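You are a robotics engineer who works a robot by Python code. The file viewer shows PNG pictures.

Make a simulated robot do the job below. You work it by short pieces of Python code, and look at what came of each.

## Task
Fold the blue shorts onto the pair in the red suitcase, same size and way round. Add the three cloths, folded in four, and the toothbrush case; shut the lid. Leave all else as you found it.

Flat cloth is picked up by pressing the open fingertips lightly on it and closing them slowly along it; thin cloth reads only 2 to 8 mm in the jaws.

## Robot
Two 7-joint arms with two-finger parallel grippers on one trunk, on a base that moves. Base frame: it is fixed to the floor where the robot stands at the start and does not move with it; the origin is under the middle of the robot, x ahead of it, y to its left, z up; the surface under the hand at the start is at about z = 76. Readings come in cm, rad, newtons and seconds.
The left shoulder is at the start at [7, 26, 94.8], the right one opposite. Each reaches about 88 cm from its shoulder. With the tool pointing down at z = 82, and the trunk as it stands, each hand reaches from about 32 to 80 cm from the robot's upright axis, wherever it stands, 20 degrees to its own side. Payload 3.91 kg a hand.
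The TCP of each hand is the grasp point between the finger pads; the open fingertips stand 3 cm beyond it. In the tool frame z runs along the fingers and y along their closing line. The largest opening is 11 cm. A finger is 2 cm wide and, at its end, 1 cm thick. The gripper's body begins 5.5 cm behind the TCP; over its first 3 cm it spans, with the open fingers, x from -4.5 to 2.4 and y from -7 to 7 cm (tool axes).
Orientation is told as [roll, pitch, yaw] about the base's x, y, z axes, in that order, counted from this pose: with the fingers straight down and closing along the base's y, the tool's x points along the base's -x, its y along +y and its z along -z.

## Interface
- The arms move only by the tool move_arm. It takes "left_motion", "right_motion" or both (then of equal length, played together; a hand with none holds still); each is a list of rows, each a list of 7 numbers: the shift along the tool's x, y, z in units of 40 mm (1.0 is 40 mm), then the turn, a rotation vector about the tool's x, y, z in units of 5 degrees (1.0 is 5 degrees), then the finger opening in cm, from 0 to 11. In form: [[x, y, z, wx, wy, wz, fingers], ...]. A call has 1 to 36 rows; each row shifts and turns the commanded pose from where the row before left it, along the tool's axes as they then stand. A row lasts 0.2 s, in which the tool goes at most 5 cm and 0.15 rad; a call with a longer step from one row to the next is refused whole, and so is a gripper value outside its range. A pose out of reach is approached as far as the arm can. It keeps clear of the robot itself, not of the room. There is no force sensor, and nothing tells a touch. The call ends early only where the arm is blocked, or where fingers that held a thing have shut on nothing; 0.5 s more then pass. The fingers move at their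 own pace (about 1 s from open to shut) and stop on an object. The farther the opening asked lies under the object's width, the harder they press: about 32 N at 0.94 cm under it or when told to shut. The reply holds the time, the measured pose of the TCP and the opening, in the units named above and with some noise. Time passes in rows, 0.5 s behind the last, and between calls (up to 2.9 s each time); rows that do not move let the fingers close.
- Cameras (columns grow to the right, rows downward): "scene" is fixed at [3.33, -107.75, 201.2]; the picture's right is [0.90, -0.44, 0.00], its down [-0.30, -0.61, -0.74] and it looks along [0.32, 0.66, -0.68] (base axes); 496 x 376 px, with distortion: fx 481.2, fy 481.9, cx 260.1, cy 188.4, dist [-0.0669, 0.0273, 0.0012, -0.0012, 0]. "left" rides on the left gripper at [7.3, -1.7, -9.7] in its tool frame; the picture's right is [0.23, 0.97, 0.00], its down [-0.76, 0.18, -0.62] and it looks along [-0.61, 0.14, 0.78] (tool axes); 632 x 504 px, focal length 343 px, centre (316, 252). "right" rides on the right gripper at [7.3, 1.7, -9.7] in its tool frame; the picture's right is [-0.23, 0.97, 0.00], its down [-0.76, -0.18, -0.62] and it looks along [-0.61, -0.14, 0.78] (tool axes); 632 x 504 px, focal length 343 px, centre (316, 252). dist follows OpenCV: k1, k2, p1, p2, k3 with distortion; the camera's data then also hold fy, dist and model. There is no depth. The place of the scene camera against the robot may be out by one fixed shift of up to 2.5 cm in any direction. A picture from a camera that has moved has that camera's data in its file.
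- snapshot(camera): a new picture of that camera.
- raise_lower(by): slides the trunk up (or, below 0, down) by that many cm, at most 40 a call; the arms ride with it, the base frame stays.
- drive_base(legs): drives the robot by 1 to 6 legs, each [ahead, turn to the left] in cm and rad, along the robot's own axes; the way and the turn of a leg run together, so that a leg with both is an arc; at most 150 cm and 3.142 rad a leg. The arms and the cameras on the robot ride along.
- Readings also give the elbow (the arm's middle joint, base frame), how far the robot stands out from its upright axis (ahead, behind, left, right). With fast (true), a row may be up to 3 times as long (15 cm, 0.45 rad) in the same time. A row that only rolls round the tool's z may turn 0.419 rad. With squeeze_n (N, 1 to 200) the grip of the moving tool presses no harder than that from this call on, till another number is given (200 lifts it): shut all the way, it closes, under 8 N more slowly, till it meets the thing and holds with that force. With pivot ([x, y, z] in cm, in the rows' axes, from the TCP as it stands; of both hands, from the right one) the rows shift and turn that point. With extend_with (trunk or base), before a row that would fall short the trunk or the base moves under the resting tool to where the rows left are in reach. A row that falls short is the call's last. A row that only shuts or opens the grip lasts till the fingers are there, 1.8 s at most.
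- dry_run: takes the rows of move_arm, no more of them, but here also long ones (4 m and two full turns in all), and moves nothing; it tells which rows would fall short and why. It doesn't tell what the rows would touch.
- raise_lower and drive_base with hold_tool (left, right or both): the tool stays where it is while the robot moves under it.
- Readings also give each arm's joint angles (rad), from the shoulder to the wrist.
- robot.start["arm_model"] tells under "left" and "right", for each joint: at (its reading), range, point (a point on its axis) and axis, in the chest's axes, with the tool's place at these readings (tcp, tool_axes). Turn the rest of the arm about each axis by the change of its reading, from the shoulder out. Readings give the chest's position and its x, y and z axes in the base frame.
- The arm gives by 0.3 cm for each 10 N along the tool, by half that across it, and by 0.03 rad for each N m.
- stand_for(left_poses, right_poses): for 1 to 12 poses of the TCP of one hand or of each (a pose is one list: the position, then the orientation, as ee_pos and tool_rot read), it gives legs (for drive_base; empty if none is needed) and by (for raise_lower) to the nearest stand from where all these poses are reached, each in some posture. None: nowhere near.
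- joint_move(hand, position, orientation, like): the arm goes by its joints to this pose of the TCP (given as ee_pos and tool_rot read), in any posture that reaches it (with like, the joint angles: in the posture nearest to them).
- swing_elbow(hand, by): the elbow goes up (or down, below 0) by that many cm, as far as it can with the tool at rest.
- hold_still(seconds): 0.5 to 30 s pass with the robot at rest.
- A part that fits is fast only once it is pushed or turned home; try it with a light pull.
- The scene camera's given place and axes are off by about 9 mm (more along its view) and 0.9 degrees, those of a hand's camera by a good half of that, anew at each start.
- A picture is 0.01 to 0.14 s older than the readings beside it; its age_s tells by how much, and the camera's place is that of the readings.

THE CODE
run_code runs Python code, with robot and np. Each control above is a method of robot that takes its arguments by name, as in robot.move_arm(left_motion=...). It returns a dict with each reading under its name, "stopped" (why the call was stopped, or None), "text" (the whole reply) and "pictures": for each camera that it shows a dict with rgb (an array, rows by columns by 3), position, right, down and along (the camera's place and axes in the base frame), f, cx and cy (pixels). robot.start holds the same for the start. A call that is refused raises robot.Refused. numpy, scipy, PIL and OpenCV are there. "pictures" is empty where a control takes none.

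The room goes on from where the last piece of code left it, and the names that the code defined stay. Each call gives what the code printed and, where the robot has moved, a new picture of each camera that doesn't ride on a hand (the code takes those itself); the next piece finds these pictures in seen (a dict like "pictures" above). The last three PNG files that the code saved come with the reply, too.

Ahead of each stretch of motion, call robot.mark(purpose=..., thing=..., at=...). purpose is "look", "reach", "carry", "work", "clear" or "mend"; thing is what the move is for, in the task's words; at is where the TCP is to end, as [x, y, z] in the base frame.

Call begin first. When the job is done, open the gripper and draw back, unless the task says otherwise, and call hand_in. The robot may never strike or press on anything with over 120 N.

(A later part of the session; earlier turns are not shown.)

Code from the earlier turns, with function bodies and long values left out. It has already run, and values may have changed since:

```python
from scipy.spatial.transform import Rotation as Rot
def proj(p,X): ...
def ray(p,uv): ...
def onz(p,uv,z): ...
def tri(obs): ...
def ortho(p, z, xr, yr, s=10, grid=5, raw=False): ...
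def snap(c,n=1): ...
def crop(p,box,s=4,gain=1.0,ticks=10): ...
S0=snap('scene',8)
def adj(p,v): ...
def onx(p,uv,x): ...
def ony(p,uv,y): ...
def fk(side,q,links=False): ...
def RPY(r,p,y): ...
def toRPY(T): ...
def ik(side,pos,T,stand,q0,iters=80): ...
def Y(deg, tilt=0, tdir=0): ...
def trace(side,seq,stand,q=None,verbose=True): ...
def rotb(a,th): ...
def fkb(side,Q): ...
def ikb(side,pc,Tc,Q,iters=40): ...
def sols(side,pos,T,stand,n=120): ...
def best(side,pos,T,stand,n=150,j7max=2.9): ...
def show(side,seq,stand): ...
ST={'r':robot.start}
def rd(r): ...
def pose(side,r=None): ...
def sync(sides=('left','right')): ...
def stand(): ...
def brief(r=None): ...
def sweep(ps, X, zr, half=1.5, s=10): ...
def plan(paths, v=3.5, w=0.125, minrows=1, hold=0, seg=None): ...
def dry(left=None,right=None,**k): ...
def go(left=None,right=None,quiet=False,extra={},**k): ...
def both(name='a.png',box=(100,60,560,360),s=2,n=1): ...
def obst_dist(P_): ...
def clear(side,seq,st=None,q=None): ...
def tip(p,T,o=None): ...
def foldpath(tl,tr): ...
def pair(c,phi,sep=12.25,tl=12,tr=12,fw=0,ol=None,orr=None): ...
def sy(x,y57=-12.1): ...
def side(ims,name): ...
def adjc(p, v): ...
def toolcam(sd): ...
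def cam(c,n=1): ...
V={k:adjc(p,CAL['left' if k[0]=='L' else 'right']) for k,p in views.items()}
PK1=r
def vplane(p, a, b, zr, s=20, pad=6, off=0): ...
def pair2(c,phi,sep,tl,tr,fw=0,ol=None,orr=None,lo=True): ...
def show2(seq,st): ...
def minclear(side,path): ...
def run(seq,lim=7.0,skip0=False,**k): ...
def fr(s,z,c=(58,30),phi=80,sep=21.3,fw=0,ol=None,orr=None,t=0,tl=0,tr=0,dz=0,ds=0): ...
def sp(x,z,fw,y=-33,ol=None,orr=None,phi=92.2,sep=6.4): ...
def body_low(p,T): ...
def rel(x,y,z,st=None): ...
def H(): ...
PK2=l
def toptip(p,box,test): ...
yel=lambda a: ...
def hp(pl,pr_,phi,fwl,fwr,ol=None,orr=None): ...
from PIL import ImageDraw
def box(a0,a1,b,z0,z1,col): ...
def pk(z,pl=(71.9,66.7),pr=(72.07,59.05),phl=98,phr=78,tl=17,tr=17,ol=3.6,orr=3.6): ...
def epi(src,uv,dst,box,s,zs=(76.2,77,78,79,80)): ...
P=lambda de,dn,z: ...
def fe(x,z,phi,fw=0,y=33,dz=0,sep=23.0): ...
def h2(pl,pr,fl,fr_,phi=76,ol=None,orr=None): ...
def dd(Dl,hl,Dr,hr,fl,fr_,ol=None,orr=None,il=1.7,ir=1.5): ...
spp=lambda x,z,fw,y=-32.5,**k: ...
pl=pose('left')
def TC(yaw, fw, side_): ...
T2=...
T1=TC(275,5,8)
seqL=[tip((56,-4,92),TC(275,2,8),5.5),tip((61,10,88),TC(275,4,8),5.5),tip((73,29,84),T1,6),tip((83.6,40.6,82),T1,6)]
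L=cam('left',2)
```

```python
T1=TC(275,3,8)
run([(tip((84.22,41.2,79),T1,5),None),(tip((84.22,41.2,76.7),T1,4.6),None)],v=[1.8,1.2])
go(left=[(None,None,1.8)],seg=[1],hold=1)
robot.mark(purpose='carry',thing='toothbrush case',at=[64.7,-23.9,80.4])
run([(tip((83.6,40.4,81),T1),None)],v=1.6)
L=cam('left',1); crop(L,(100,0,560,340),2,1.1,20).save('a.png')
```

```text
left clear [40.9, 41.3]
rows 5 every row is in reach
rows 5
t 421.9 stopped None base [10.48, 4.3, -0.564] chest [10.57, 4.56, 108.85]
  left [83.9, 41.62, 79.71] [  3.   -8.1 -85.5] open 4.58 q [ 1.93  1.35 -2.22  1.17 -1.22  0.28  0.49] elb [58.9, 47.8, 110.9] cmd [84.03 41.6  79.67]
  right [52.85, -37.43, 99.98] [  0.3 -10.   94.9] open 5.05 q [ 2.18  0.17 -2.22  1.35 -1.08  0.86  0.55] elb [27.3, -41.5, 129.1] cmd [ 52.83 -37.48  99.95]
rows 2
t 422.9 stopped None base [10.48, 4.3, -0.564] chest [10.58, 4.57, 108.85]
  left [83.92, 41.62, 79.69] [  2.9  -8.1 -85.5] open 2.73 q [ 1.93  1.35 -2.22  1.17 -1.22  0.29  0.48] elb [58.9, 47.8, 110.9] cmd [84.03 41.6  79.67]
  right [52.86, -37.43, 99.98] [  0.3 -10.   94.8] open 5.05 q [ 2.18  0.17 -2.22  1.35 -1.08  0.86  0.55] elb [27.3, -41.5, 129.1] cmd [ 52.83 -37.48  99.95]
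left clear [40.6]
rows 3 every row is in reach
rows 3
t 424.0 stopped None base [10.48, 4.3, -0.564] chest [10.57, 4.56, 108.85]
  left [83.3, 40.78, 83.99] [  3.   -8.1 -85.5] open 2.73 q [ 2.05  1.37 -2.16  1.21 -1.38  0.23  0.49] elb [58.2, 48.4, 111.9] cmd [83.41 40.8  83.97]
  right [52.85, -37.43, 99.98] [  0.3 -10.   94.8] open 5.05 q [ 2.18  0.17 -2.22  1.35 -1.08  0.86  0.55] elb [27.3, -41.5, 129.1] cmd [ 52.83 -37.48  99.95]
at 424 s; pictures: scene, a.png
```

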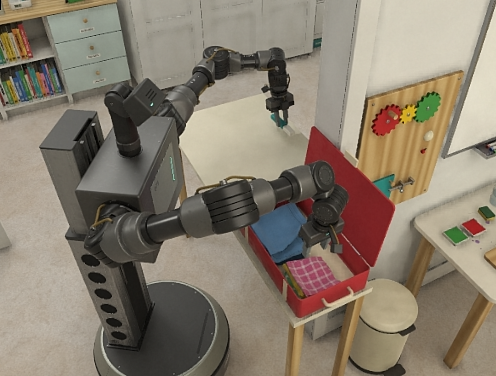

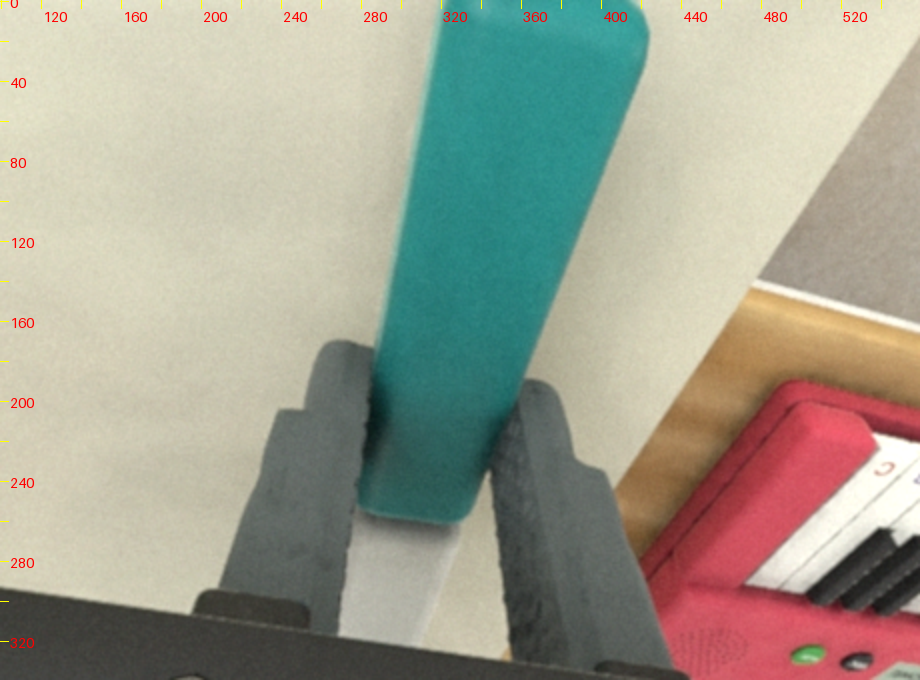

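```python
T2=TC(272.2,11,8)
seqB=[tip((73,29,84.5),T1),tip((61.8,13,88.7),TC(274,6,8)),tip((59,-6,89),T2),tip((63.5,-22,88),T2),tip((65.2,-24.5,84),T2)]
run([(w,None) for w in seqB],v=[3.6,3.8,3.8,3.4,1.8])
L=cam('left',2); R=cam('right',1)
side([ortho(L,76.4,(56,74),(-42,-10),s=28,grid=2),crop(L,(100,0,560,340),2,1.1,20)],'a.png')
crop(R,(60,0,560,340),2,1.1,20).save('b.png')
```

```text
left clear [29.6, 17.6, 13.3, 10.7, 8.7]
rows 24 every row is in reach
rows 24
t 429.3 stopped None base [10.48, 4.3, -0.564] chest [10.56, 4.54, 108.81]
  left [64.62, -24.16, 86.86] [ 11.1  -7.7 -89. ] open 2.73 q [ 1.94  0.01 -2.13  1.43 -1.03  0.21  2.04] elb [59.5, 1.6, 121.11] cmd [ 64.62 -24.1   86.92]
  right [52.84, -37.45, 99.98] [  0.2 -10.   94.9] open 5.05 q [ 2.19  0.17 -2.22  1.35 -1.08  0.86  0.55] elb [27.3, -41.5, 129.1] cmd [ 52.83 -37.48  99.95]
at 429 s; pictures: scene, a.png, b.png
```

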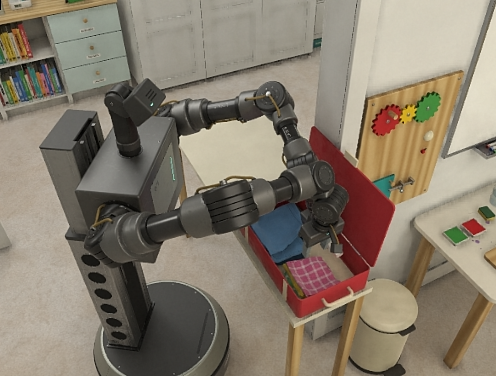

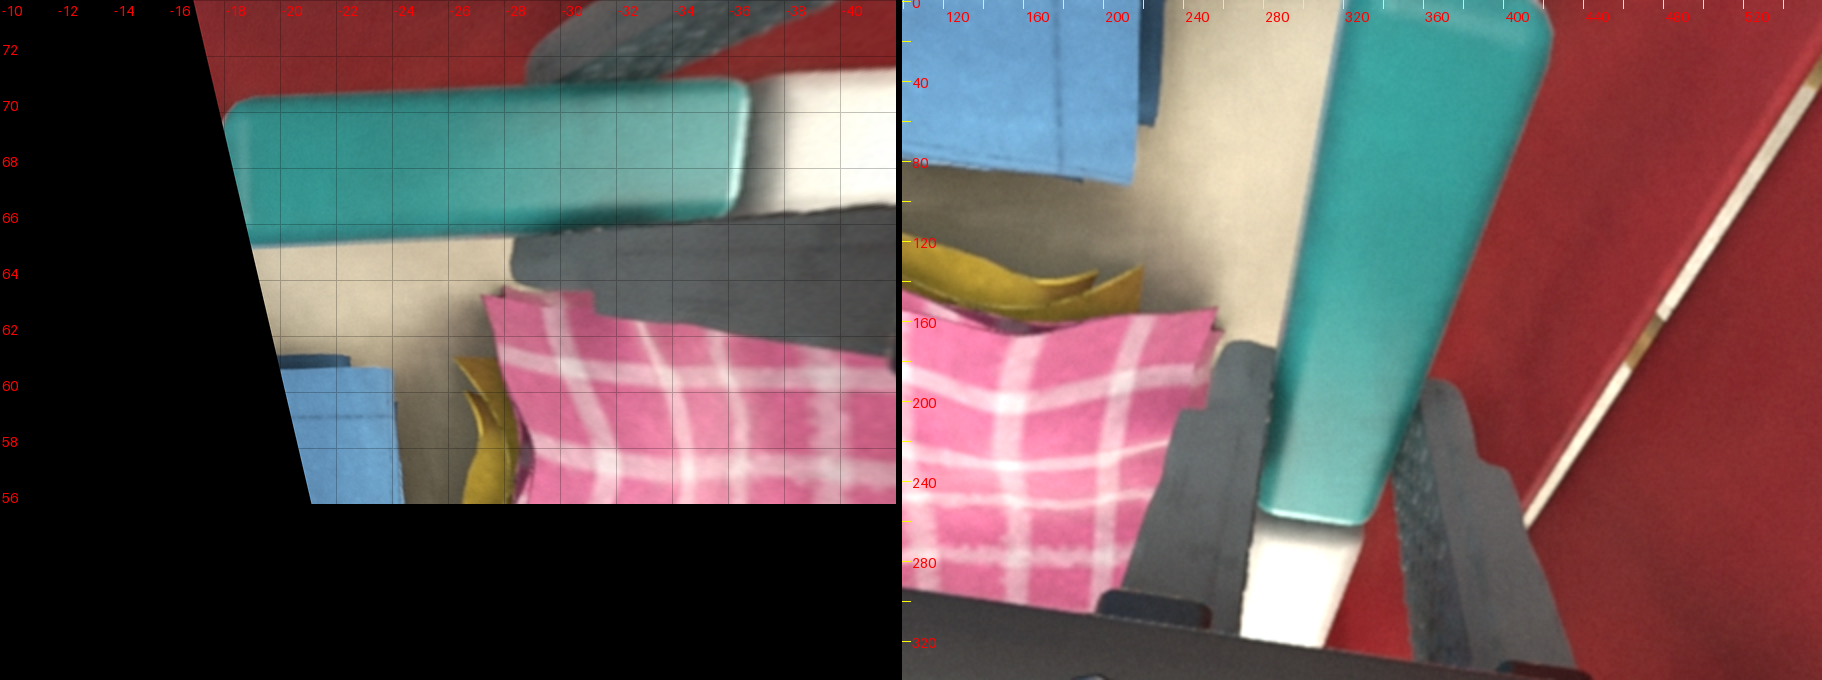

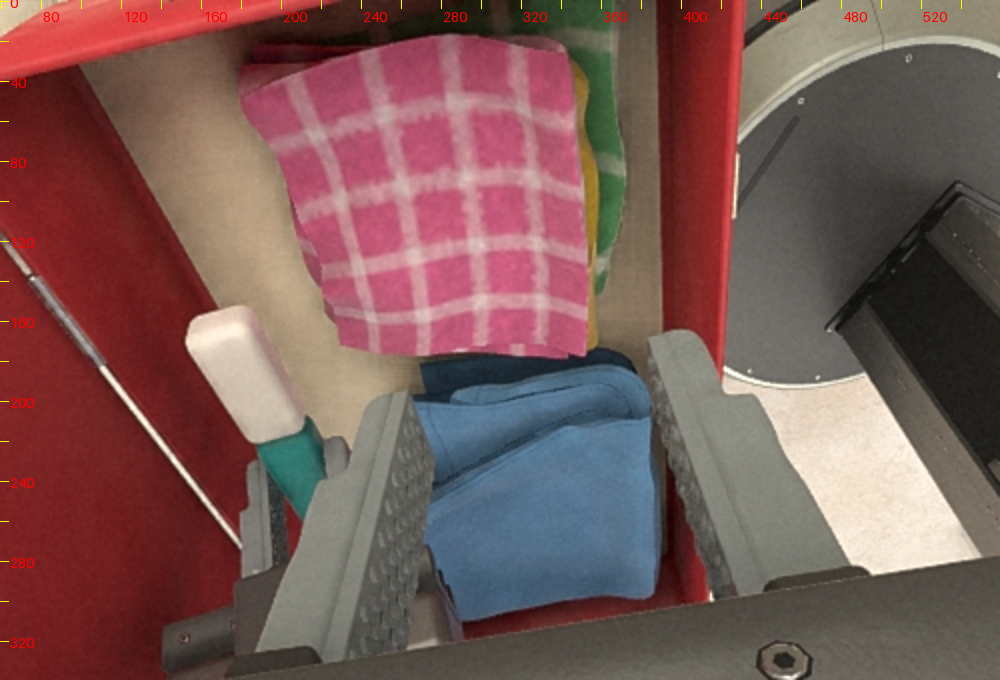

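```python
T2=TC(272.2,13,8)
run([(tip((65.6,-24.5,80.5),T2),None),(tip((65.65,-24.5,77.45),T2),None)],v=[1.6,1.1])
robot.mark(purpose='clear',thing='toothbrush case',at=[61,-22,93])
go(left=[(None,None,3.7)],quiet=True)
run([(tip((64.9,-24.1,81),T2,3.7),None),(tip((62,-22,90),TC(272.2,10,8),4),None)],v=[1.6,3])
L=cam('left',2); R=cam('right',2)
side([ortho(L,77.5,(56,74),(-42,-10),s=28,grid=2),ortho(R,77.5,(56,74),(-42,-10),s=28,grid=2)],'a.png')
```

```text
left clear [8.6, 8.3]
rows 6 every row is in reach
rows 6
t 431.0 stopped None base [10.47, 4.3, -0.564] chest [10.45, 4.63, 108.75]
  left [64.99, -24.21, 80.96] [ 13.2  -7.8 -89.4] open 2.7 q [ 1.84 -0.02 -2.19  1.4  -0.97  0.1   2.04] elb [59.8, 0.3, 117.2] cmd [ 64.97 -24.11  80.34]
  right [52.74, -37.36, 100.04] [ 0.2 -9.9 94.9] open 5.05 q [ 2.19  0.17 -2.22  1.35 -1.08  0.86  0.55] elb [27.3, -41.5, 129.0] cmd [ 52.83 -37.48  99.95]
left clear [8.6, 10.1]
rows 7 every row is in reach
rows 7
t 433.5 stopped None base [10.48, 4.3, -0.564] chest [10.56, 4.58, 108.79]
  left [61.45, -21.65, 92.94] [ 10.3  -7.7 -89.1] open 4.0 q [ 2.07  0.07 -2.04  1.61 -1.1   0.26  2.13] elb [59.1, 4.6, 125.8] cmd [ 61.47 -21.6   92.93]
  right [52.84, -37.42, 99.99] [  0.3 -10.   94.9] open 5.05 q [ 2.19  0.17 -2.22  1.35 -1.08  0.86  0.55] elb [27.3, -41.5, 129.1] cmd [ 52.83 -37.48  99.95]
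at 433 s; pictures: scene, a.png
```

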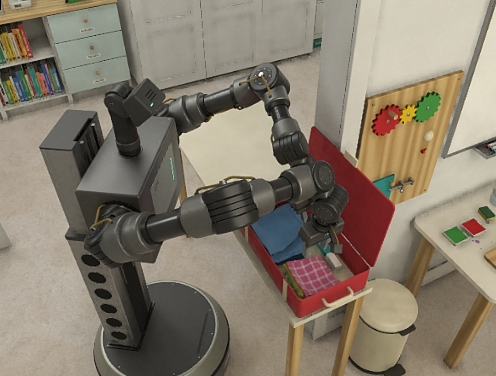

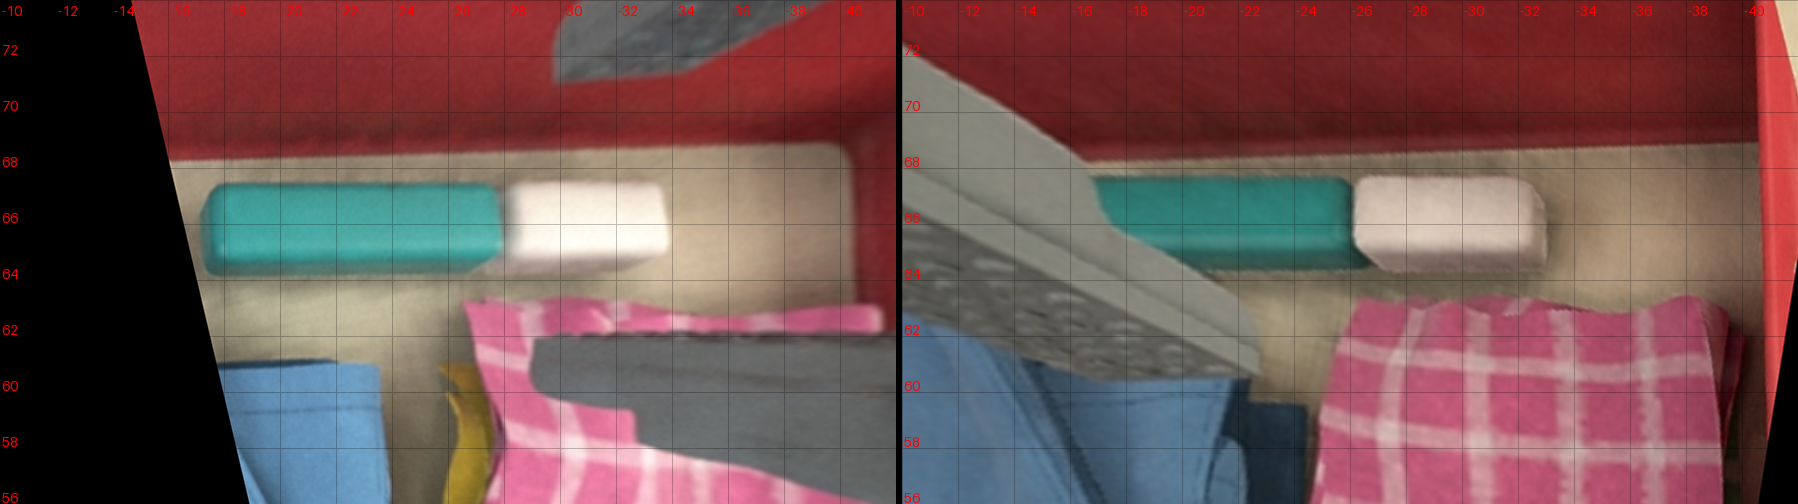

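```python
S=cam('scene',4)
crop(S,(290,90,430,300),6,1.2,10).save('a.png')
tab=np.array([72.3,-21,110.])
for n,p in list(V.items())+[('PK1',PK1),('PK2',PK2),('L',L),('R',R)]:
    d=(tab-p['position'])@np.array(p['along']); print(n,np.round(p['position'],0),np.round(proj(p,tab)).ravel(),round(float(d)))
crop(S0,(220,90,430,330),4,1.2,10).save('b.png')
```

```text
R0 [ 38.   8. 107.] [ 13. 752.] 23
R1 [ 38.   8. 121.] [110. 503.] 34
R2 [ 41.  22. 121.] [-302.  441.] 25
R3 [49. 14. 99.] [1336. 1276.] 10
RB [ 57. -24. 117.] [-257.  213.] 9
RG1 [ 71.  28. 111.] [  8327041. -11716886.] -26
L0 [ 30.  50. 105.] [-1972.   937.] 12
L1 [ 30.  50. 119.] [-875.  475.] 23
L2 [ 20.  58. 119.] [-3824.    87.] 8
L3 [ 52.  39. 103.] [352. 786.] 34
LB [ 59.  -6. 120.] [-40351. -82119.] 0
LG1 [ 52.  46. 111.] [ 16503330. -13714605.] -31
LY [ 48. -12. 107.] [1021.  728.] 10
RY [ 52. -47. 107.] [ 35. 617.] 20
LP1 [ 47.  72. 108.] [ 30. 611.] 58
RP1 [ 67.  40. 108.] [  1714295. -14637371.] -44
LP2 [68. 78. 93.] [159. 586.] 68
RP2 [68. 48. 93.] [-10905606.  -6623547.] -61
LP [ 49. -10. 108.] [886. 660.] 11
RP [ 52. -47. 109.] [ 42. 607.] 20
PK1 [ 67.  28. 119.] [  4177071. -14223383.] -25
PK2 [ 33.  65. 116.] [-47. 616.] 52
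L [ 58. -13. 101.] [1610. 1520.] 3
R [ 52. -47. 109.] [ 41. 607.] 20
at 433 s; pictures: a.png, b.png
```

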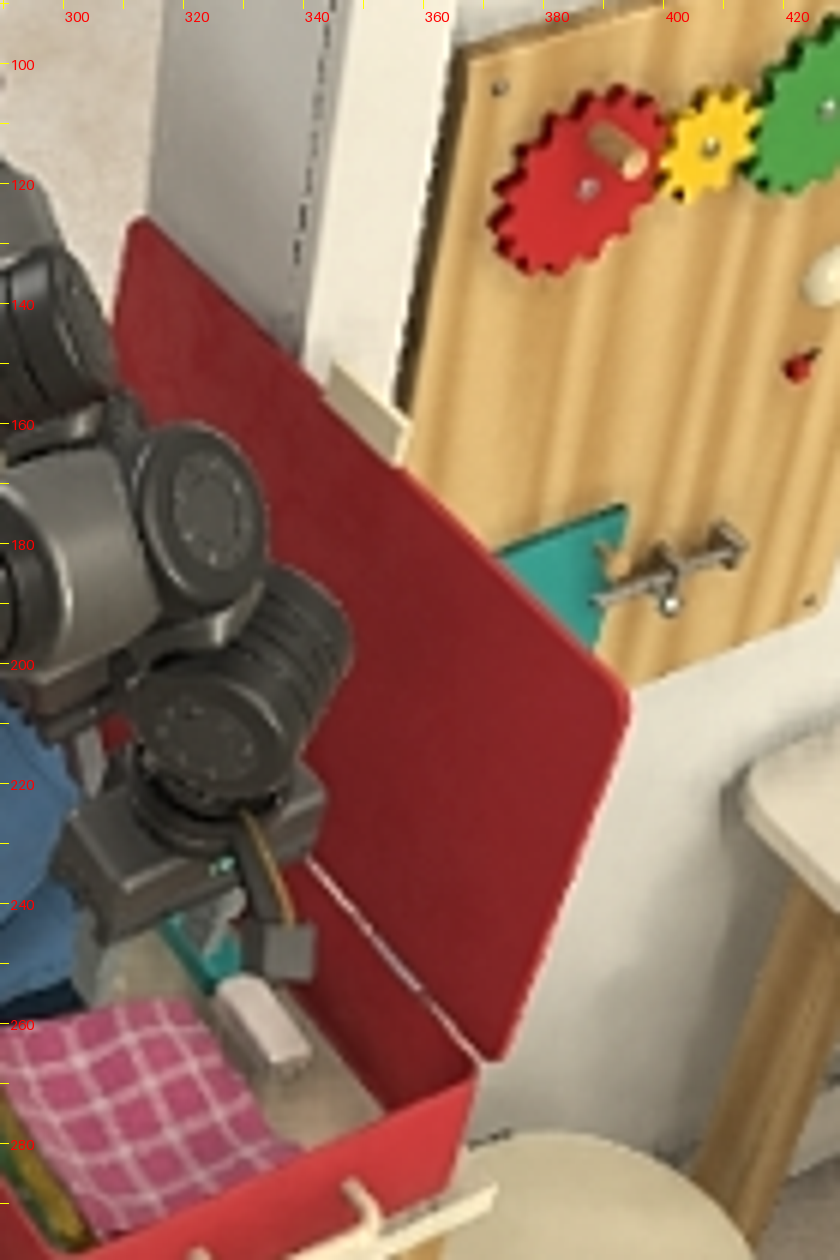

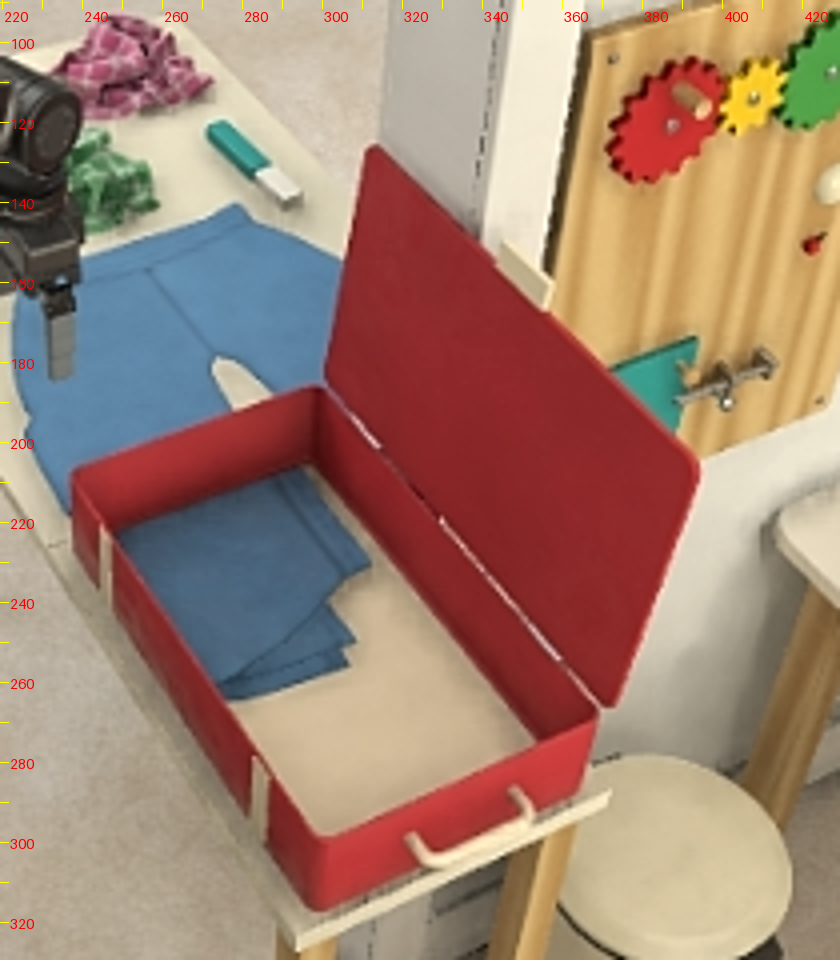

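```python
crop(S,(325,135,375,185),16,1.0,5).save('a.png')
a0=np.radians(2.2); ex=np.array([np.cos(a0),np.sin(a0),0]); ey=np.array([-np.sin(a0),np.cos(a0),0]); ez=np.array([0,0,1.])
HG=np.array([69.45,-21.5,86.0])
def lidpt(p,uv,ang,HG=HG):
    u=-np.cos(np.radians(ang))*ex+np.sin(np.radians(ang))*ez; nrm=np.cross(u,ey)
    o=np.array(p['position']); d=np.array(onz(p,uv,60.))-o
    X=o+d*((HG-o)@nrm)/(d@nrm); return np.round([(X-HG)@u,(X-HG)@ey],1),np.round(X,1)
for ang in (93,95,97,100):
    print(ang,[lidpt(S,uv,ang)[0].tolist() for uv in ((311.5,124),(396,206),(372,267),(301,184),(345.5,149.5),(357.5,161),(343.7,155),(355.5,167))])
side([crop(V['R1'],(0,250,400,504),2,1.1,20),crop(V['RB'],(0,0,632,504),1,1.1,40)],'b.png')
print(ST['r']['trunk travel left (down, up)'])
```

```text
93 [[27.2, 17.9], [27.1, -23.1], [0.9, -21.6], [1.5, 19.1], [29.3, 0.1], [29.3, -5.6], [27.2, 0.4], [27.0, -5.4]]
95 [[26.2, 19.1], [26.1, -22.3], [0.9, -21.5], [1.4, 19.1], [28.3, 1.2], [28.3, -4.6], [26.2, 1.4], [26.0, -4.4]]
97 [[25.3, 20.2], [25.2, -21.6], [0.9, -21.5], [1.3, 19.2], [27.4, 2.3], [27.3, -3.7], [25.3, 2.4], [25.1, -3.6]]
100 [[24.2, 21.8], [24.1, -20.7], [0.8, -21.5], [1.2, 19.3], [26.2, 3.7], [26.1, -2.3], [24.1, 3.7], [24.0, -2.4]]
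[-59.8, 34.2]
at 433 s; pictures: a.png, b.png
```

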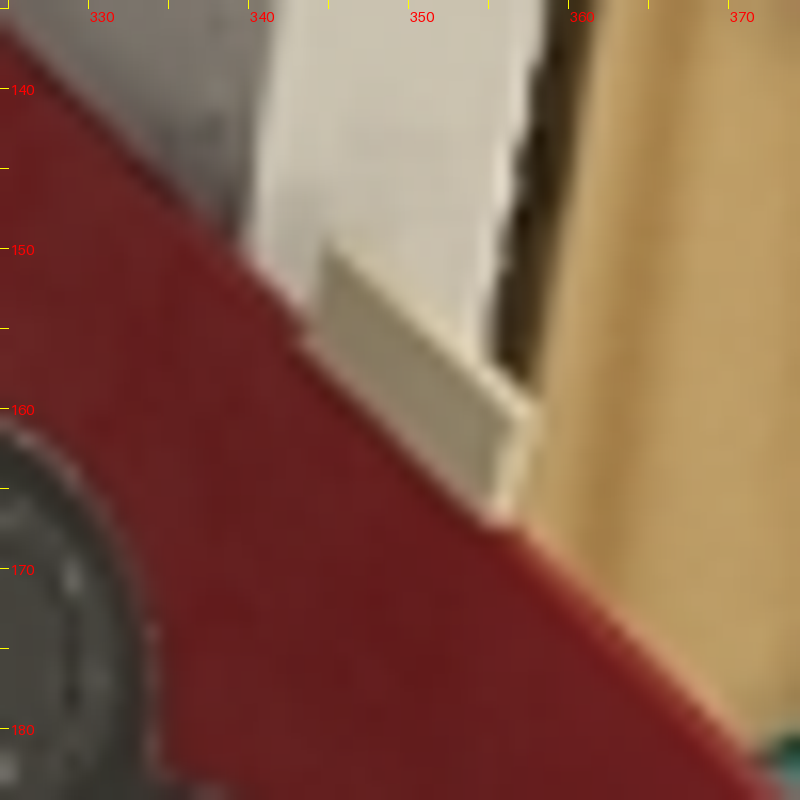

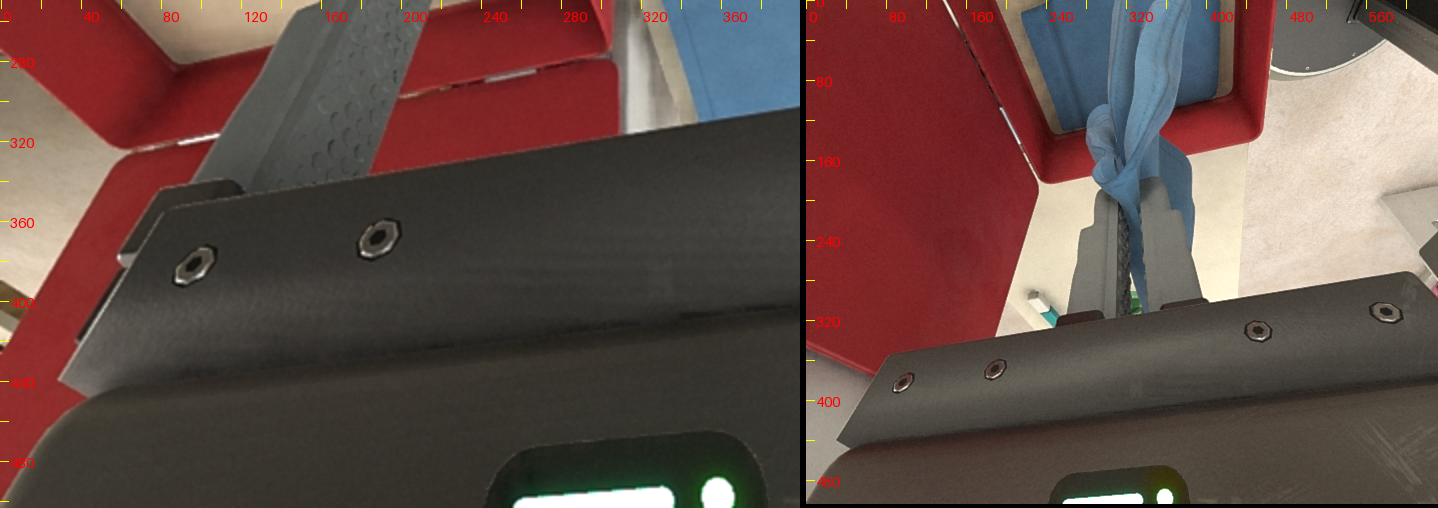

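```python
def LT(th,sg):
    return Rot.from_rotvec(-ey*np.radians(th)).as_matrix()@Y(92.2,sg,92.2)
GEO=dict(HG=HG.copy(),r=27.3,lat=-1.0,off=0.2,t=0.6)
def lidwp(al,th,sg,dl=1.3,play=0.5,back=0,w=None,shift=0):
    G=GEO; a=np.radians(al); u=-np.cos(a)*ex+np.sin(a)*ez; nrm=np.sin(a)*ex+np.cos(a)*ez
    rho=np.radians(th-(90-al)); t=np.radians(th); zp=np.sin(t)*ex-np.cos(t)*ez; cu=np.cos(t)*ex+np.sin(t)*ez
    M=G['HG']+(G['r']-dl/2/np.cos(rho))*u+G['off']*nrm+G['lat']*ey
    T=LT(th,sg); p=M+dl/2*zp-back*T[:,2]+shift*cu
    if w is None: w=dl*abs(np.tan(rho))+G['t']/np.cos(rho)+play
    return tip(p,T,round(float(w),2))
for th0,sg0 in ((30,20),(35,20),(40,20),(35,12)):
    pre=[tip((58,-32,110),LT(20,15),4.5),lidwp(97,th0,sg0,back=8,w=4),lidwp(97,th0,sg0,w=3)]
    path=[lidwp(al,th,sg) for al,th,sg in ((85,th0+1,sg0),(70,th0+3,sg0+3),(55,43,sg0+7),(40,50,33),(25,58,40),(12,64,44),(0,68,45))]
    print(th0,sg0); dry(None,pre+path)
show('right',[(w[0],w[1]) for w in pre+path],stand())
park=[tip((58,-6,93),TC(273,6,8),5),tip((61,12,90),TC(275,4,8),5),tip((64,18,88),TC(275,4,8),5)]
dry(park,None); print(minclear('left',park))
```

```text
30 20
rows 25 right hand would fall short: row 14, 15, 16, 17, 18, 19, 20, 21, 22, 23, 24, 25 (row 14: the arm would meet the other arm; short by 1.4 cm and 0.017 rad; another posture of the arm reaches the last pose; with extend_with the robot looks for a place from which the rows are in reach)
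35 20
rows 25 right hand would fall short: row 14, 15, 16, 17, 18, 19, 20, 21, 22, 23, 24, 25 (row 14: the arm would meet the other arm; short by 1.9 cm and 0.017 rad; another posture of the arm reaches the last pose; with extend_with the robot looks for a place from which the rows are in reach)
40 20
rows 25 right hand would fall short: row 14, 15, 16, 17, 18, 19, 20, 21, 22, 23, 24, 25 (row 14: the arm would meet the other arm; short by 2.9 cm and 0.017 rad; another posture of the arm reaches the last pose; with extend_with the robot looks for a place from which the rows are in reach)
35 12
rows 25 right hand would fall short: row 14, 15, 16, 17, 18, 19, 20, 21, 22, 23, 24, 25 (row 14: the arm would meet the other arm; short by 2.5 cm and 0.017 rad; another posture of the arm reaches the last pose; with extend_with the robot looks for a place from which the rows are in reach)
r [ 57.04 -32.81 112.72] m0.49 [ 2.3  0.2 -2.1  1.4 -0.9  0.8  0.8] e[ 22. -42. 134.]
r [ 67.2  -24.88 120.49] m0.39 [ 2.3 -0.  -1.9  1.  -0.9  0.7  0.7] e[ 28. -34. 134.]
r [ 71.62 -23.04 114.08] m0.30 [ 2.2 -0.1 -2.   1.  -0.8  0.6  0.8] e[ 32. -32. 130.]
r [ 66.06 -23.26 114.31] m0.49 [ 2.2  0.1 -1.8  1.3 -0.9  0.4  0.8] e[ 28. -38. 131.]
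r [ 59.23 -23.67 112.85] m0.69 [ 2.3  0.3 -1.8  1.7 -0.7  0.3  1. ] e[ 23. -43. 132.]
r [ 52.93 -24.11 109.54] m0.51 [ 2.   0.5 -1.5  2.  -0.9  0.1  1. ] e[ 20. -51. 125.]
r [ 47.85 -24.97 104.48] m0.32 [ 1.4  0.6 -0.9  2.2 -1.1  0.   0.7] e[ 19. -55. 106.]
r [ 44.12 -25.4   98.32] m0.21 [ 1.   0.6 -0.6  2.3 -1.2 -0.   0.4] e[ 14. -54.  93.]
r [ 42.23 -25.63  92.39] m0.23 [ 0.7  0.7 -0.5  2.3 -1.   0.   0.1] e[  8. -52.  88.]
r [ 41.63 -25.69  86.75] m0.31 [ 0.5  0.7 -0.6  2.2 -0.9  0.1 -0.2] e[  4. -50.  85.]
rows 14 every row is in reach
[12.0, 13.3, 18.0]
at 433 s; pictures: scene
```

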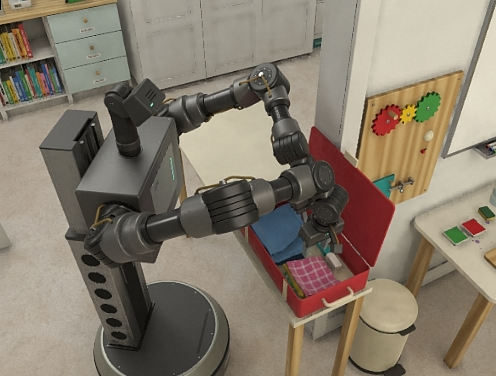

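```python
robot.mark(purpose='reach',thing='lid of the red suitcase',at=[71.5,-23.3,114])
rs=[tip((55,-35,104),LT(10,13),4.5),tip((60,-30,113),LT(22,17),4.2),lidwp(97,28,18,back=7,w=4)]
print([np.round(w[0],1) for w in rs])
print(minclear('right',rs))
dry(park,rs)
```

```text
[array([ 54.5, -35.7, 106.9]), array([ 59. , -30.9, 115.7]), array([ 68.9, -25.6, 120.1])]
[20.0, 22.5, 18.3]
rows 15 every row is in reach
at 433 s; pictures: scene
```

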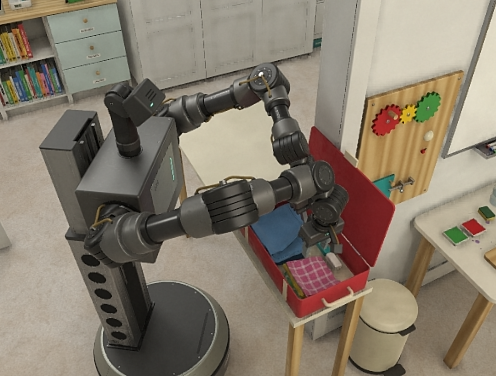

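```python
run(list(zip(park,rs)),v=[3.6,3.4,2.6])
R=cam('right',2); S=cam('scene',2); RL1=R
im=crop(R,(0,0,632,400),2,1.1,20); d=ImageDraw.Draw(im)
def drawlid(d,p,box,s,al,col=(0,255,0)):
    G=GEO; a=np.radians(al); u=-np.cos(a)*ex+np.sin(a)*ez
    def pt(r,l): return tuple((np.array(proj(p,G['HG']+r*u+l*ey)).ravel()-np.array(box[:2])+0.5)*s)
    for poly in ([(0.9,-21.5),(25.2,-21.5),(25.2,19.5),(0.9,19.5),(0.9,-21.5)],[(25.2,-3.7),(G['r'],-3.7),(G['r'],2.3),(25.2,2.3)]):
        for q0,q1 in zip(poly,poly[1:]):
            P_=[np.array(q0)+(np.array(q1)-np.array(q0))*k/20 for k in range(21)]
            P_=[q for q in P_ if (G['HG']+q[0]*u+q[1]*ey-p['position'])@np.array(p['along'])>4]
            if len(P_)>1: d.line([pt(*q) for q in P_],fill=col)
drawlid(d,R,(0,0),2,97); im.save('a.png')
```

```text
left clear [12.0, 13.3, 18.0]
right clear [20.0, 22.5, 18.3]
rows 16 every row is in reach
rows 16
t 437.7 stopped None base [10.47, 4.3, -0.564] chest [10.57, 4.57, 108.75]
  left [63.66, 18.3, 90.94] [  3.8  -8.  -85.3] open 5.0 q [ 2.34  1.22 -2.16  2.4  -1.36  0.18  1.8 ] elb [59.4, 45.4, 118.2] cmd [63.76 18.4  90.96]
  right [68.89, -25.64, 120.09] [-29.2 -15.9 100.7] open 3.95 q [ 2.27 -0.17 -2.15  0.65 -0.84  1.11  0.69] elb [32.0, -29.2, 131.3] cmd [ 68.88 -25.62 120.11]
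at 438 s; pictures: scene, a.png
```

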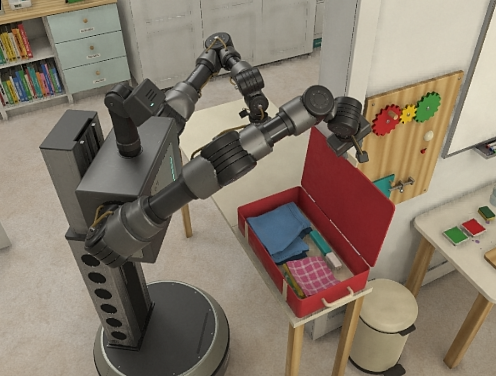

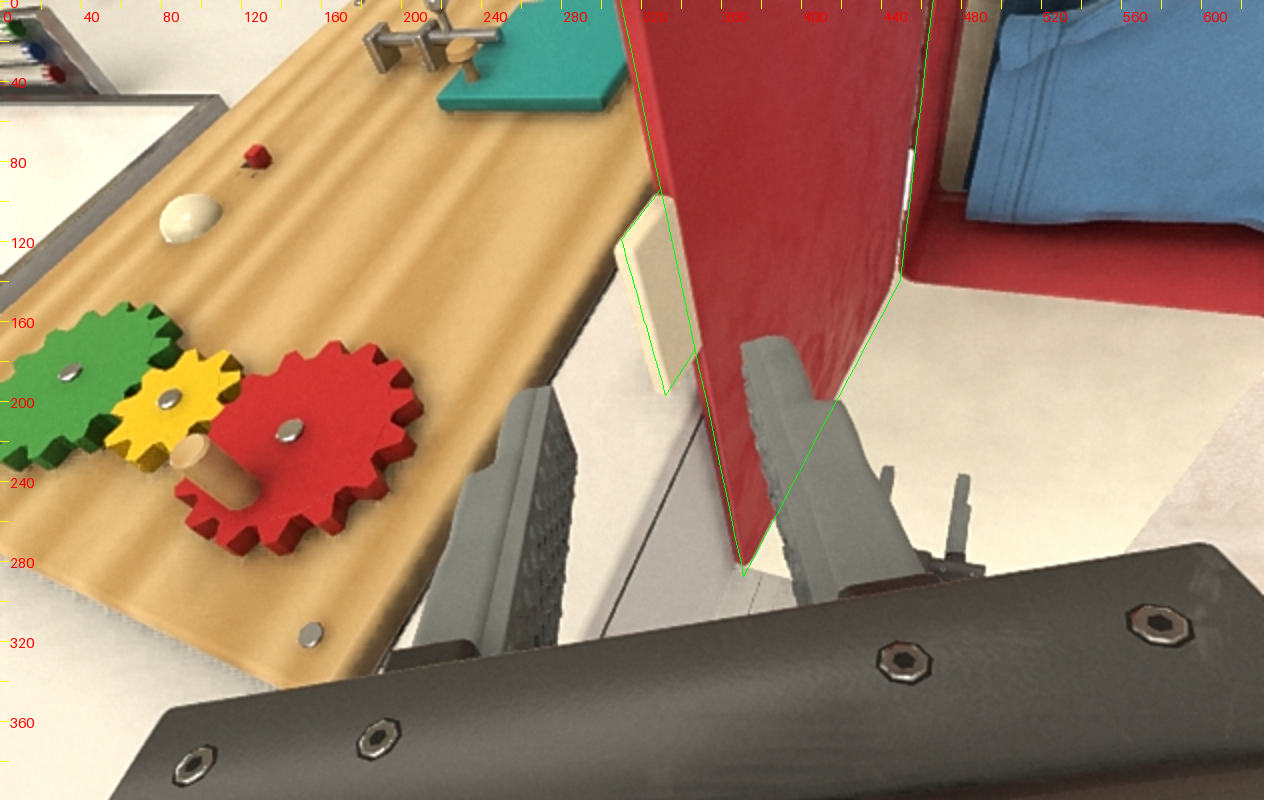

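```python
crop(R,(290,80,370,215),8,1.0,5).save('a.png')
for nm,a,b in (('tab top right',(357.3,160.6),(310,123)),('tab top left',(345,149.3),(333,196)),('tab bot right',(355,167.3),(337,100)),('lid top left',(311.5,124.5),(372,283)),('screw',(372.7,104.2),(155,317)),('gear',(387.5,120.7),(144,215)),('peg',(395,116.5),(94,225))):
    X,res=tri([(S,a),(R,b)]); d=X-HG
    print(nm,np.round(X,1),np.round(res,1).tolist(),'r',round(float(np.hypot(d@ex,d@ez)),1),'ang',round(float(np.degrees(np.arctan2(d@ez,-d@ex))),1),'lat',round(float(d@ey),1))
PATH=((97,28,18),(85,30,19),(70,35,22),(55,43,26),(40,52,32),(25,60,38),(12,66,42),(0,70,44))
path=[lidwp(al,th,sg,dl=1.3 if al>30 else 0.9) for al,th,sg in PATH]
dry(None,path); print([w[2] for w in path])
```

```text
tab top right [ 72.9 -25.  113.3] [[-0.0, 0.0], [0.0, 0.1]] r 27.5 ang 96.8 lat -3.6
tab top left [ 73.  -18.5 112.7] [[-0.1, 0.2], [-0.7, 0.8]] r 26.9 ang 97.7 lat 2.8
tab bot right [ 72.3 -24.9 111. ] [[-0.4, -0.3], [-1.2, -2.5]] r 25.2 ang 96.3 lat -3.5
lid top left [ 72.4  -0.1 109.8] [[-0.3, 0.5], [-1.5, 1.0]] r 24.1 ang 99.0 lat 21.3
screw [ 82.9 -15.4 123.9] [[-0.3, -0.1], [-1.0, -0.5]] r 40.3 ang 109.9 lat 5.6
gear [ 89.3 -16.2 116.7] [[-0.1, -0.1], [-0.2, -0.2]] r 36.7 ang 123.2 lat 4.6
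peg [ 89.3 -19.  120. ] [[0.1, 0.1], [0.3, 0.4]] r 39.4 ang 120.4 lat 1.7
rows 17 every row is in reach
[2.14, 1.77, 1.47, 1.29, 1.15, 1.18, 1.3, 1.47]
at 438 s; pictures: scene, a.png
```

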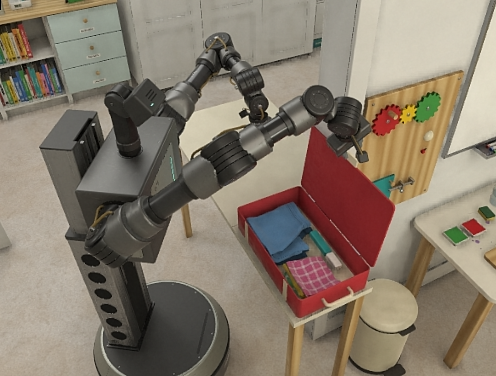

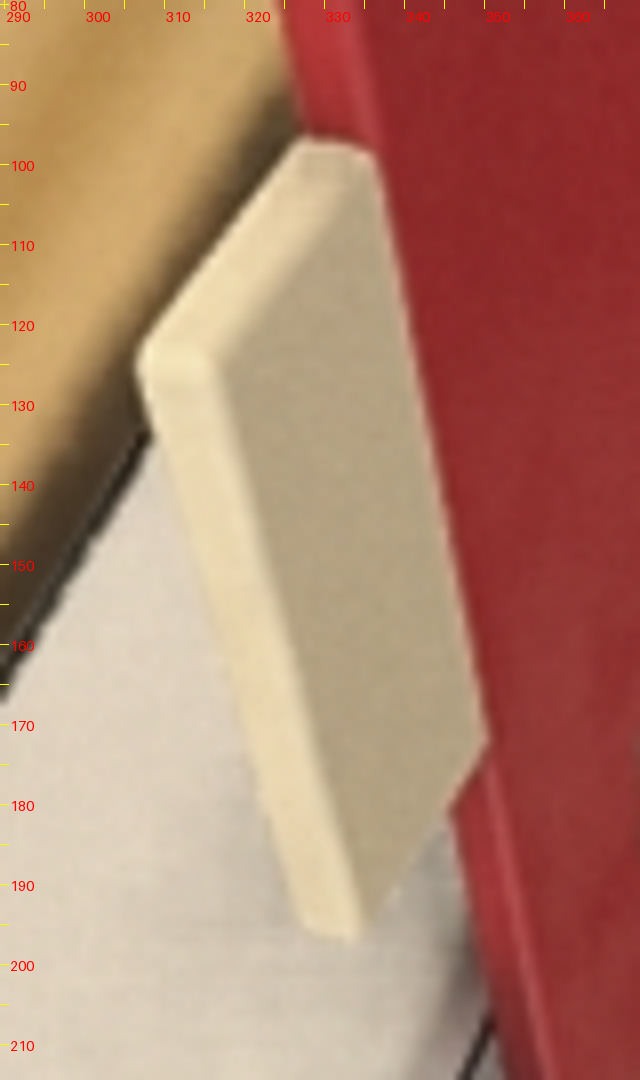

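```python
side([crop(RL1,(430,55,490,150),8,1.1,5),crop(V['RB'],(180,95,250,190),8,1.1,5),crop(V['R1'],(230,270,320,320),8,1.1,5)],'a.png')
```

```text
at 438 s; pictures: a.png
```

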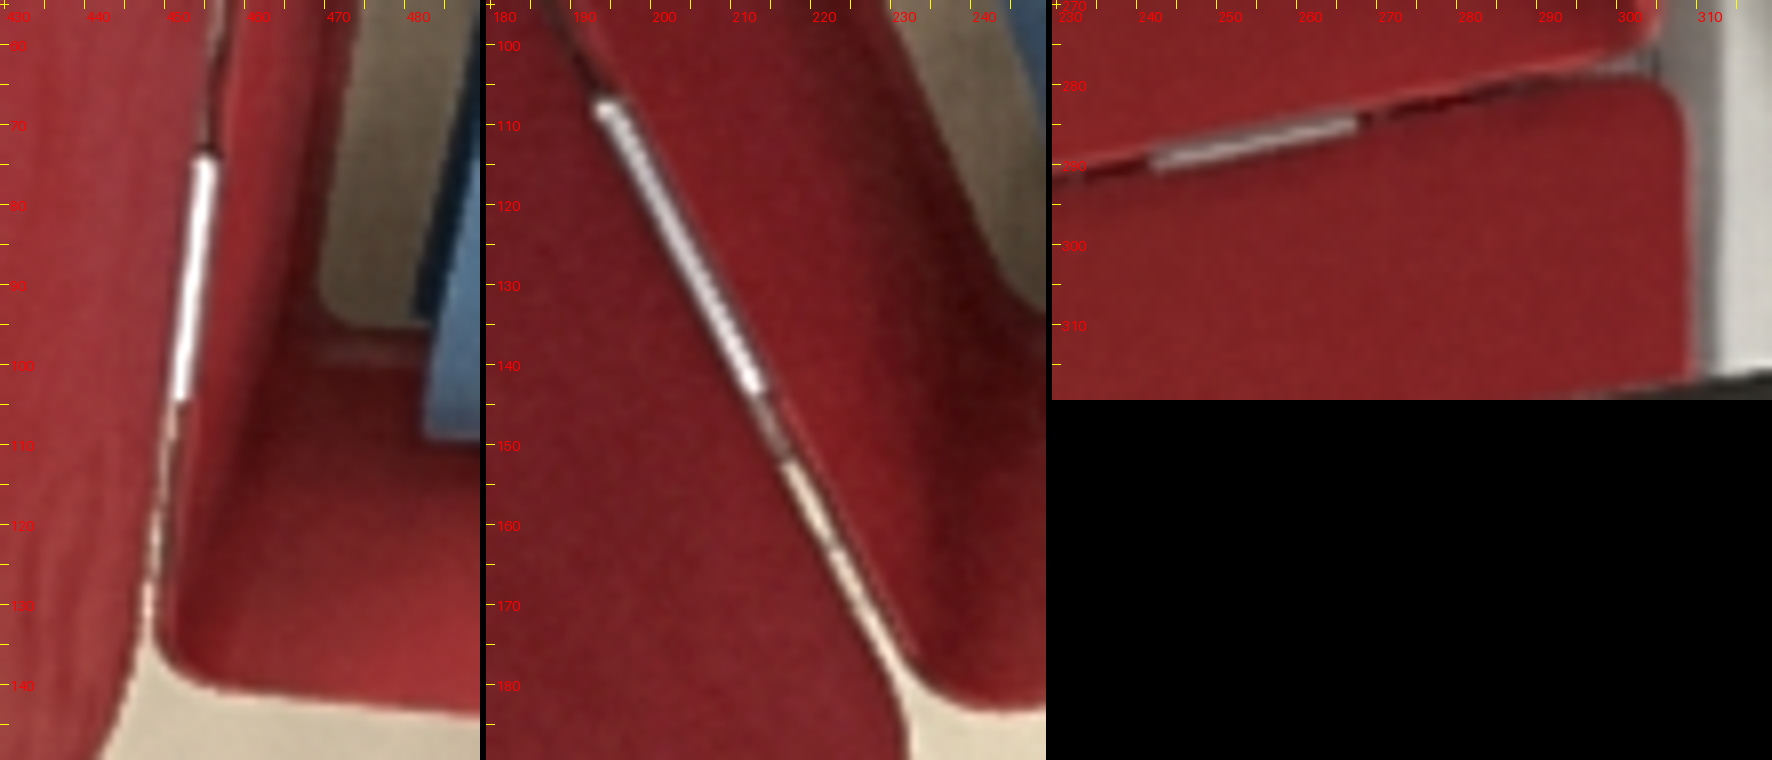

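```python
for a,b,c in (((455,73.5),(194,106.5),(241.5,289.5)),((451.3,104),(213,143.5),(267,284.3))):
    X,res=tri([(RL1,a),(V['RB'],b),(V['R1'],c)]); print(np.round(X,2),np.round(res,1).tolist())
for z in (86,86.5,87):
    print(z,[np.round(onz(V['RP'],uv,z),1).tolist() for uv in ((430,10),(424,150))],[np.round(onz(V['LP'],uv,z),1).tolist() for uv in ((224,10),(212,190))])
print(np.round(V['RP']['position'],1),np.round(V['LP']['position'],1))
```

```text
[ 69.51 -10.47  85.5 ] [[0.9, -0.4], [-0.2, -0.1], [0.5, 0.5]]
[69.36 -6.49 85.59] [[1.1, -0.3], [-0.3, -0.4], [0.7, 0.7]]
86 [[45.8, -40.3, 86.0], [45.3, -31.3, 86.0]] [[44.8, -16.7, 86.0], [45.2, -29.5, 86.0]]
86.5 [[45.9, -40.5, 86.5], [45.5, -31.6, 86.5]] [[44.9, -16.5, 86.5], [45.3, -29.1, 86.5]]
87 [[46.0, -40.6, 87.0], [45.6, -31.9, 87.0]] [[45.0, -16.4, 87.0], [45.4, -28.6, 87.0]]
[ 52.4 -46.7 108.7] [ 48.7 -10.  108.1]
at 438 s; pictures: none, as the robot has not moved
```

```python
GEO.update(HG=np.array([69.9,-21.5,85.55]),r=27.7,off=0.1,t=0.5,lat=-1.0)
go(right=[lidwp(96,28,18,dl=1.4,back=2.5,w=3.2),lidwp(96,28,18,dl=1.4,w=2.4)],v=[1.8,1.1])
R=cam('right',2)
im=crop(R,(220,80,420,280),5,1.1,10); d=ImageDraw.Draw(im); drawlid(d,R,(220,80),5,96); im.save('a.png')
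```

```text
rows 6
t 439.9 stopped None base [10.48, 4.3, -0.564] chest [10.57, 4.57, 108.75]
  left [63.67, 18.3, 90.94] [  3.8  -8.  -85.3] open 5.0 q [ 2.34  1.22 -2.16  2.4  -1.36  0.18  1.8 ] elb [59.4, 45.4, 118.2] cmd [63.76 18.4  90.96]
  right [71.79, -23.43, 114.23] [-29.1 -15.9 100.7] open 2.45 q [ 2.17 -0.22 -2.11  0.64 -0.82  0.99  0.7 ] elb [34.4, -28.6, 127.9] cmd [ 71.87 -23.35 114.15]
at 440 s; pictures: scene, a.png
```

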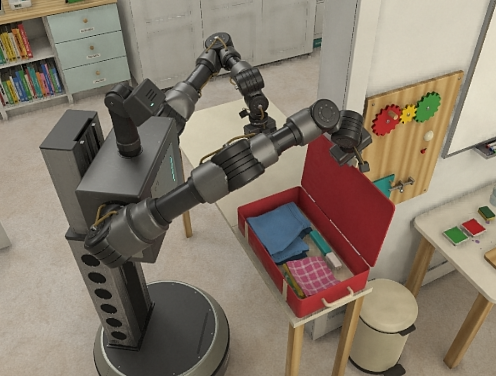

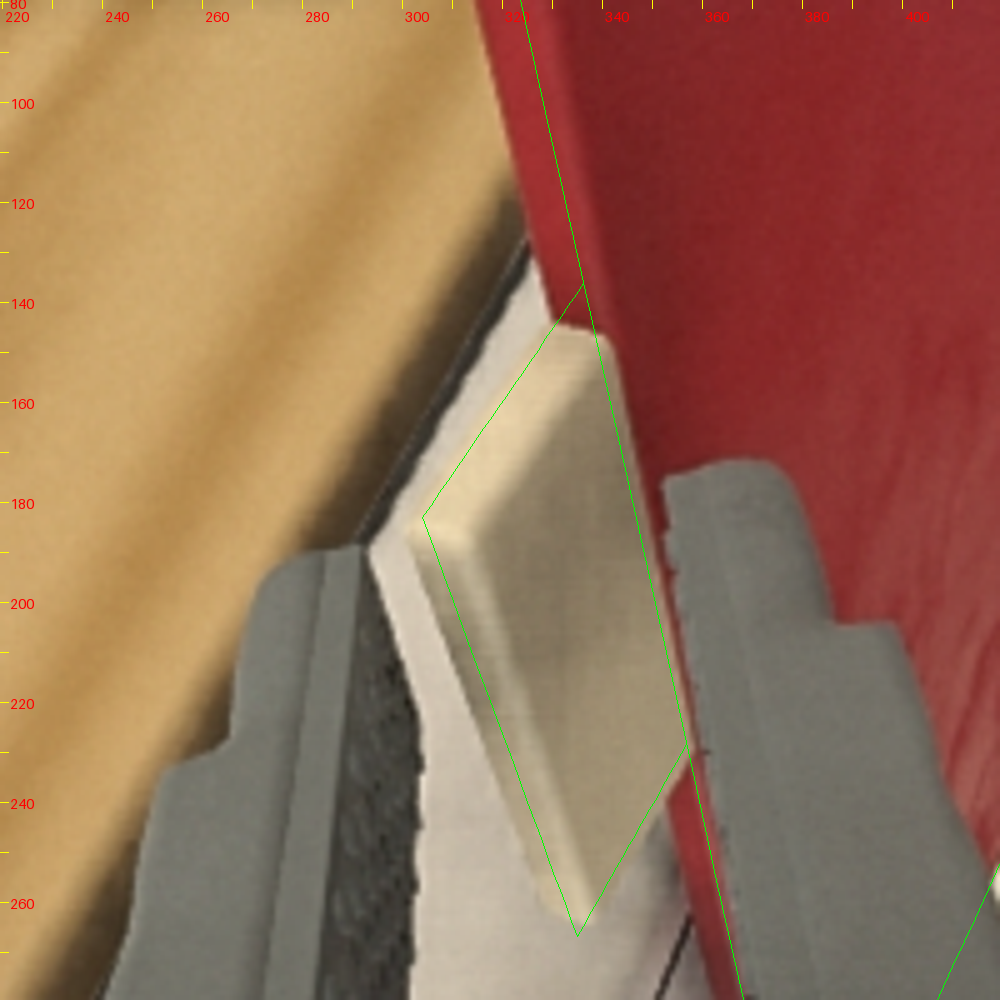

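```python
robot.mark(purpose='work',thing='lid of the red suitcase',at=[41.3,-24.6,86.4])
AL=[96,85,70,55,40,25,12,0]; TH=[28,30,35,43,52,60,66,70]; SG=[18,19,22,26,32,38,42,44]; W=[2.4,2.0,1.7,1.5,1.5,1.5,1.5,1.5]; DL=[1.4,1.4,1.4,1.4,1.4,1.3,1.1,1.1]
def arc(al,**k):
    f=lambda A:float(np.interp(-al,[-a for a in AL],A))
    kw=dict(dl=f(DL),w=f(W)); kw.update(k)
    return lidwp(al,f(TH),f(SG),**kw)
p1=[arc(a) for a in np.linspace(96,40,15)[1:]]
dry(None,p1)
go(right=p1,seg=[1]*len(p1))
R=cam('right',2)
im=crop(R,(120,0,520,320),3,1.1,20); d=ImageDraw.Draw(im); drawlid(d,R,(120,0),3,40); im.save('a.png')
```

```text
rows 9 every row is in reach
rows 15
t 443.9 stopped None base [10.47, 4.3, -0.564] chest [10.57, 4.55, 108.73]
  left [63.7, 18.27, 90.97] [  3.8  -8.  -85.3] open 5.0 q [ 2.34  1.22 -2.16  2.4  -1.36  0.18  1.8 ] elb [59.4, 45.4, 118.3] cmd [63.76 18.4  90.96]
  right [47.96, -25.01, 104.12] [-56.4 -19.3 118.3] open 1.45 q [ 1.91  0.74 -1.67  2.22 -0.53 -0.02  0.73] elb [13.8, -56.1, 118.3] cmd [ 47.94 -24.94 104.12]
at 444 s; pictures: scene, a.png
```

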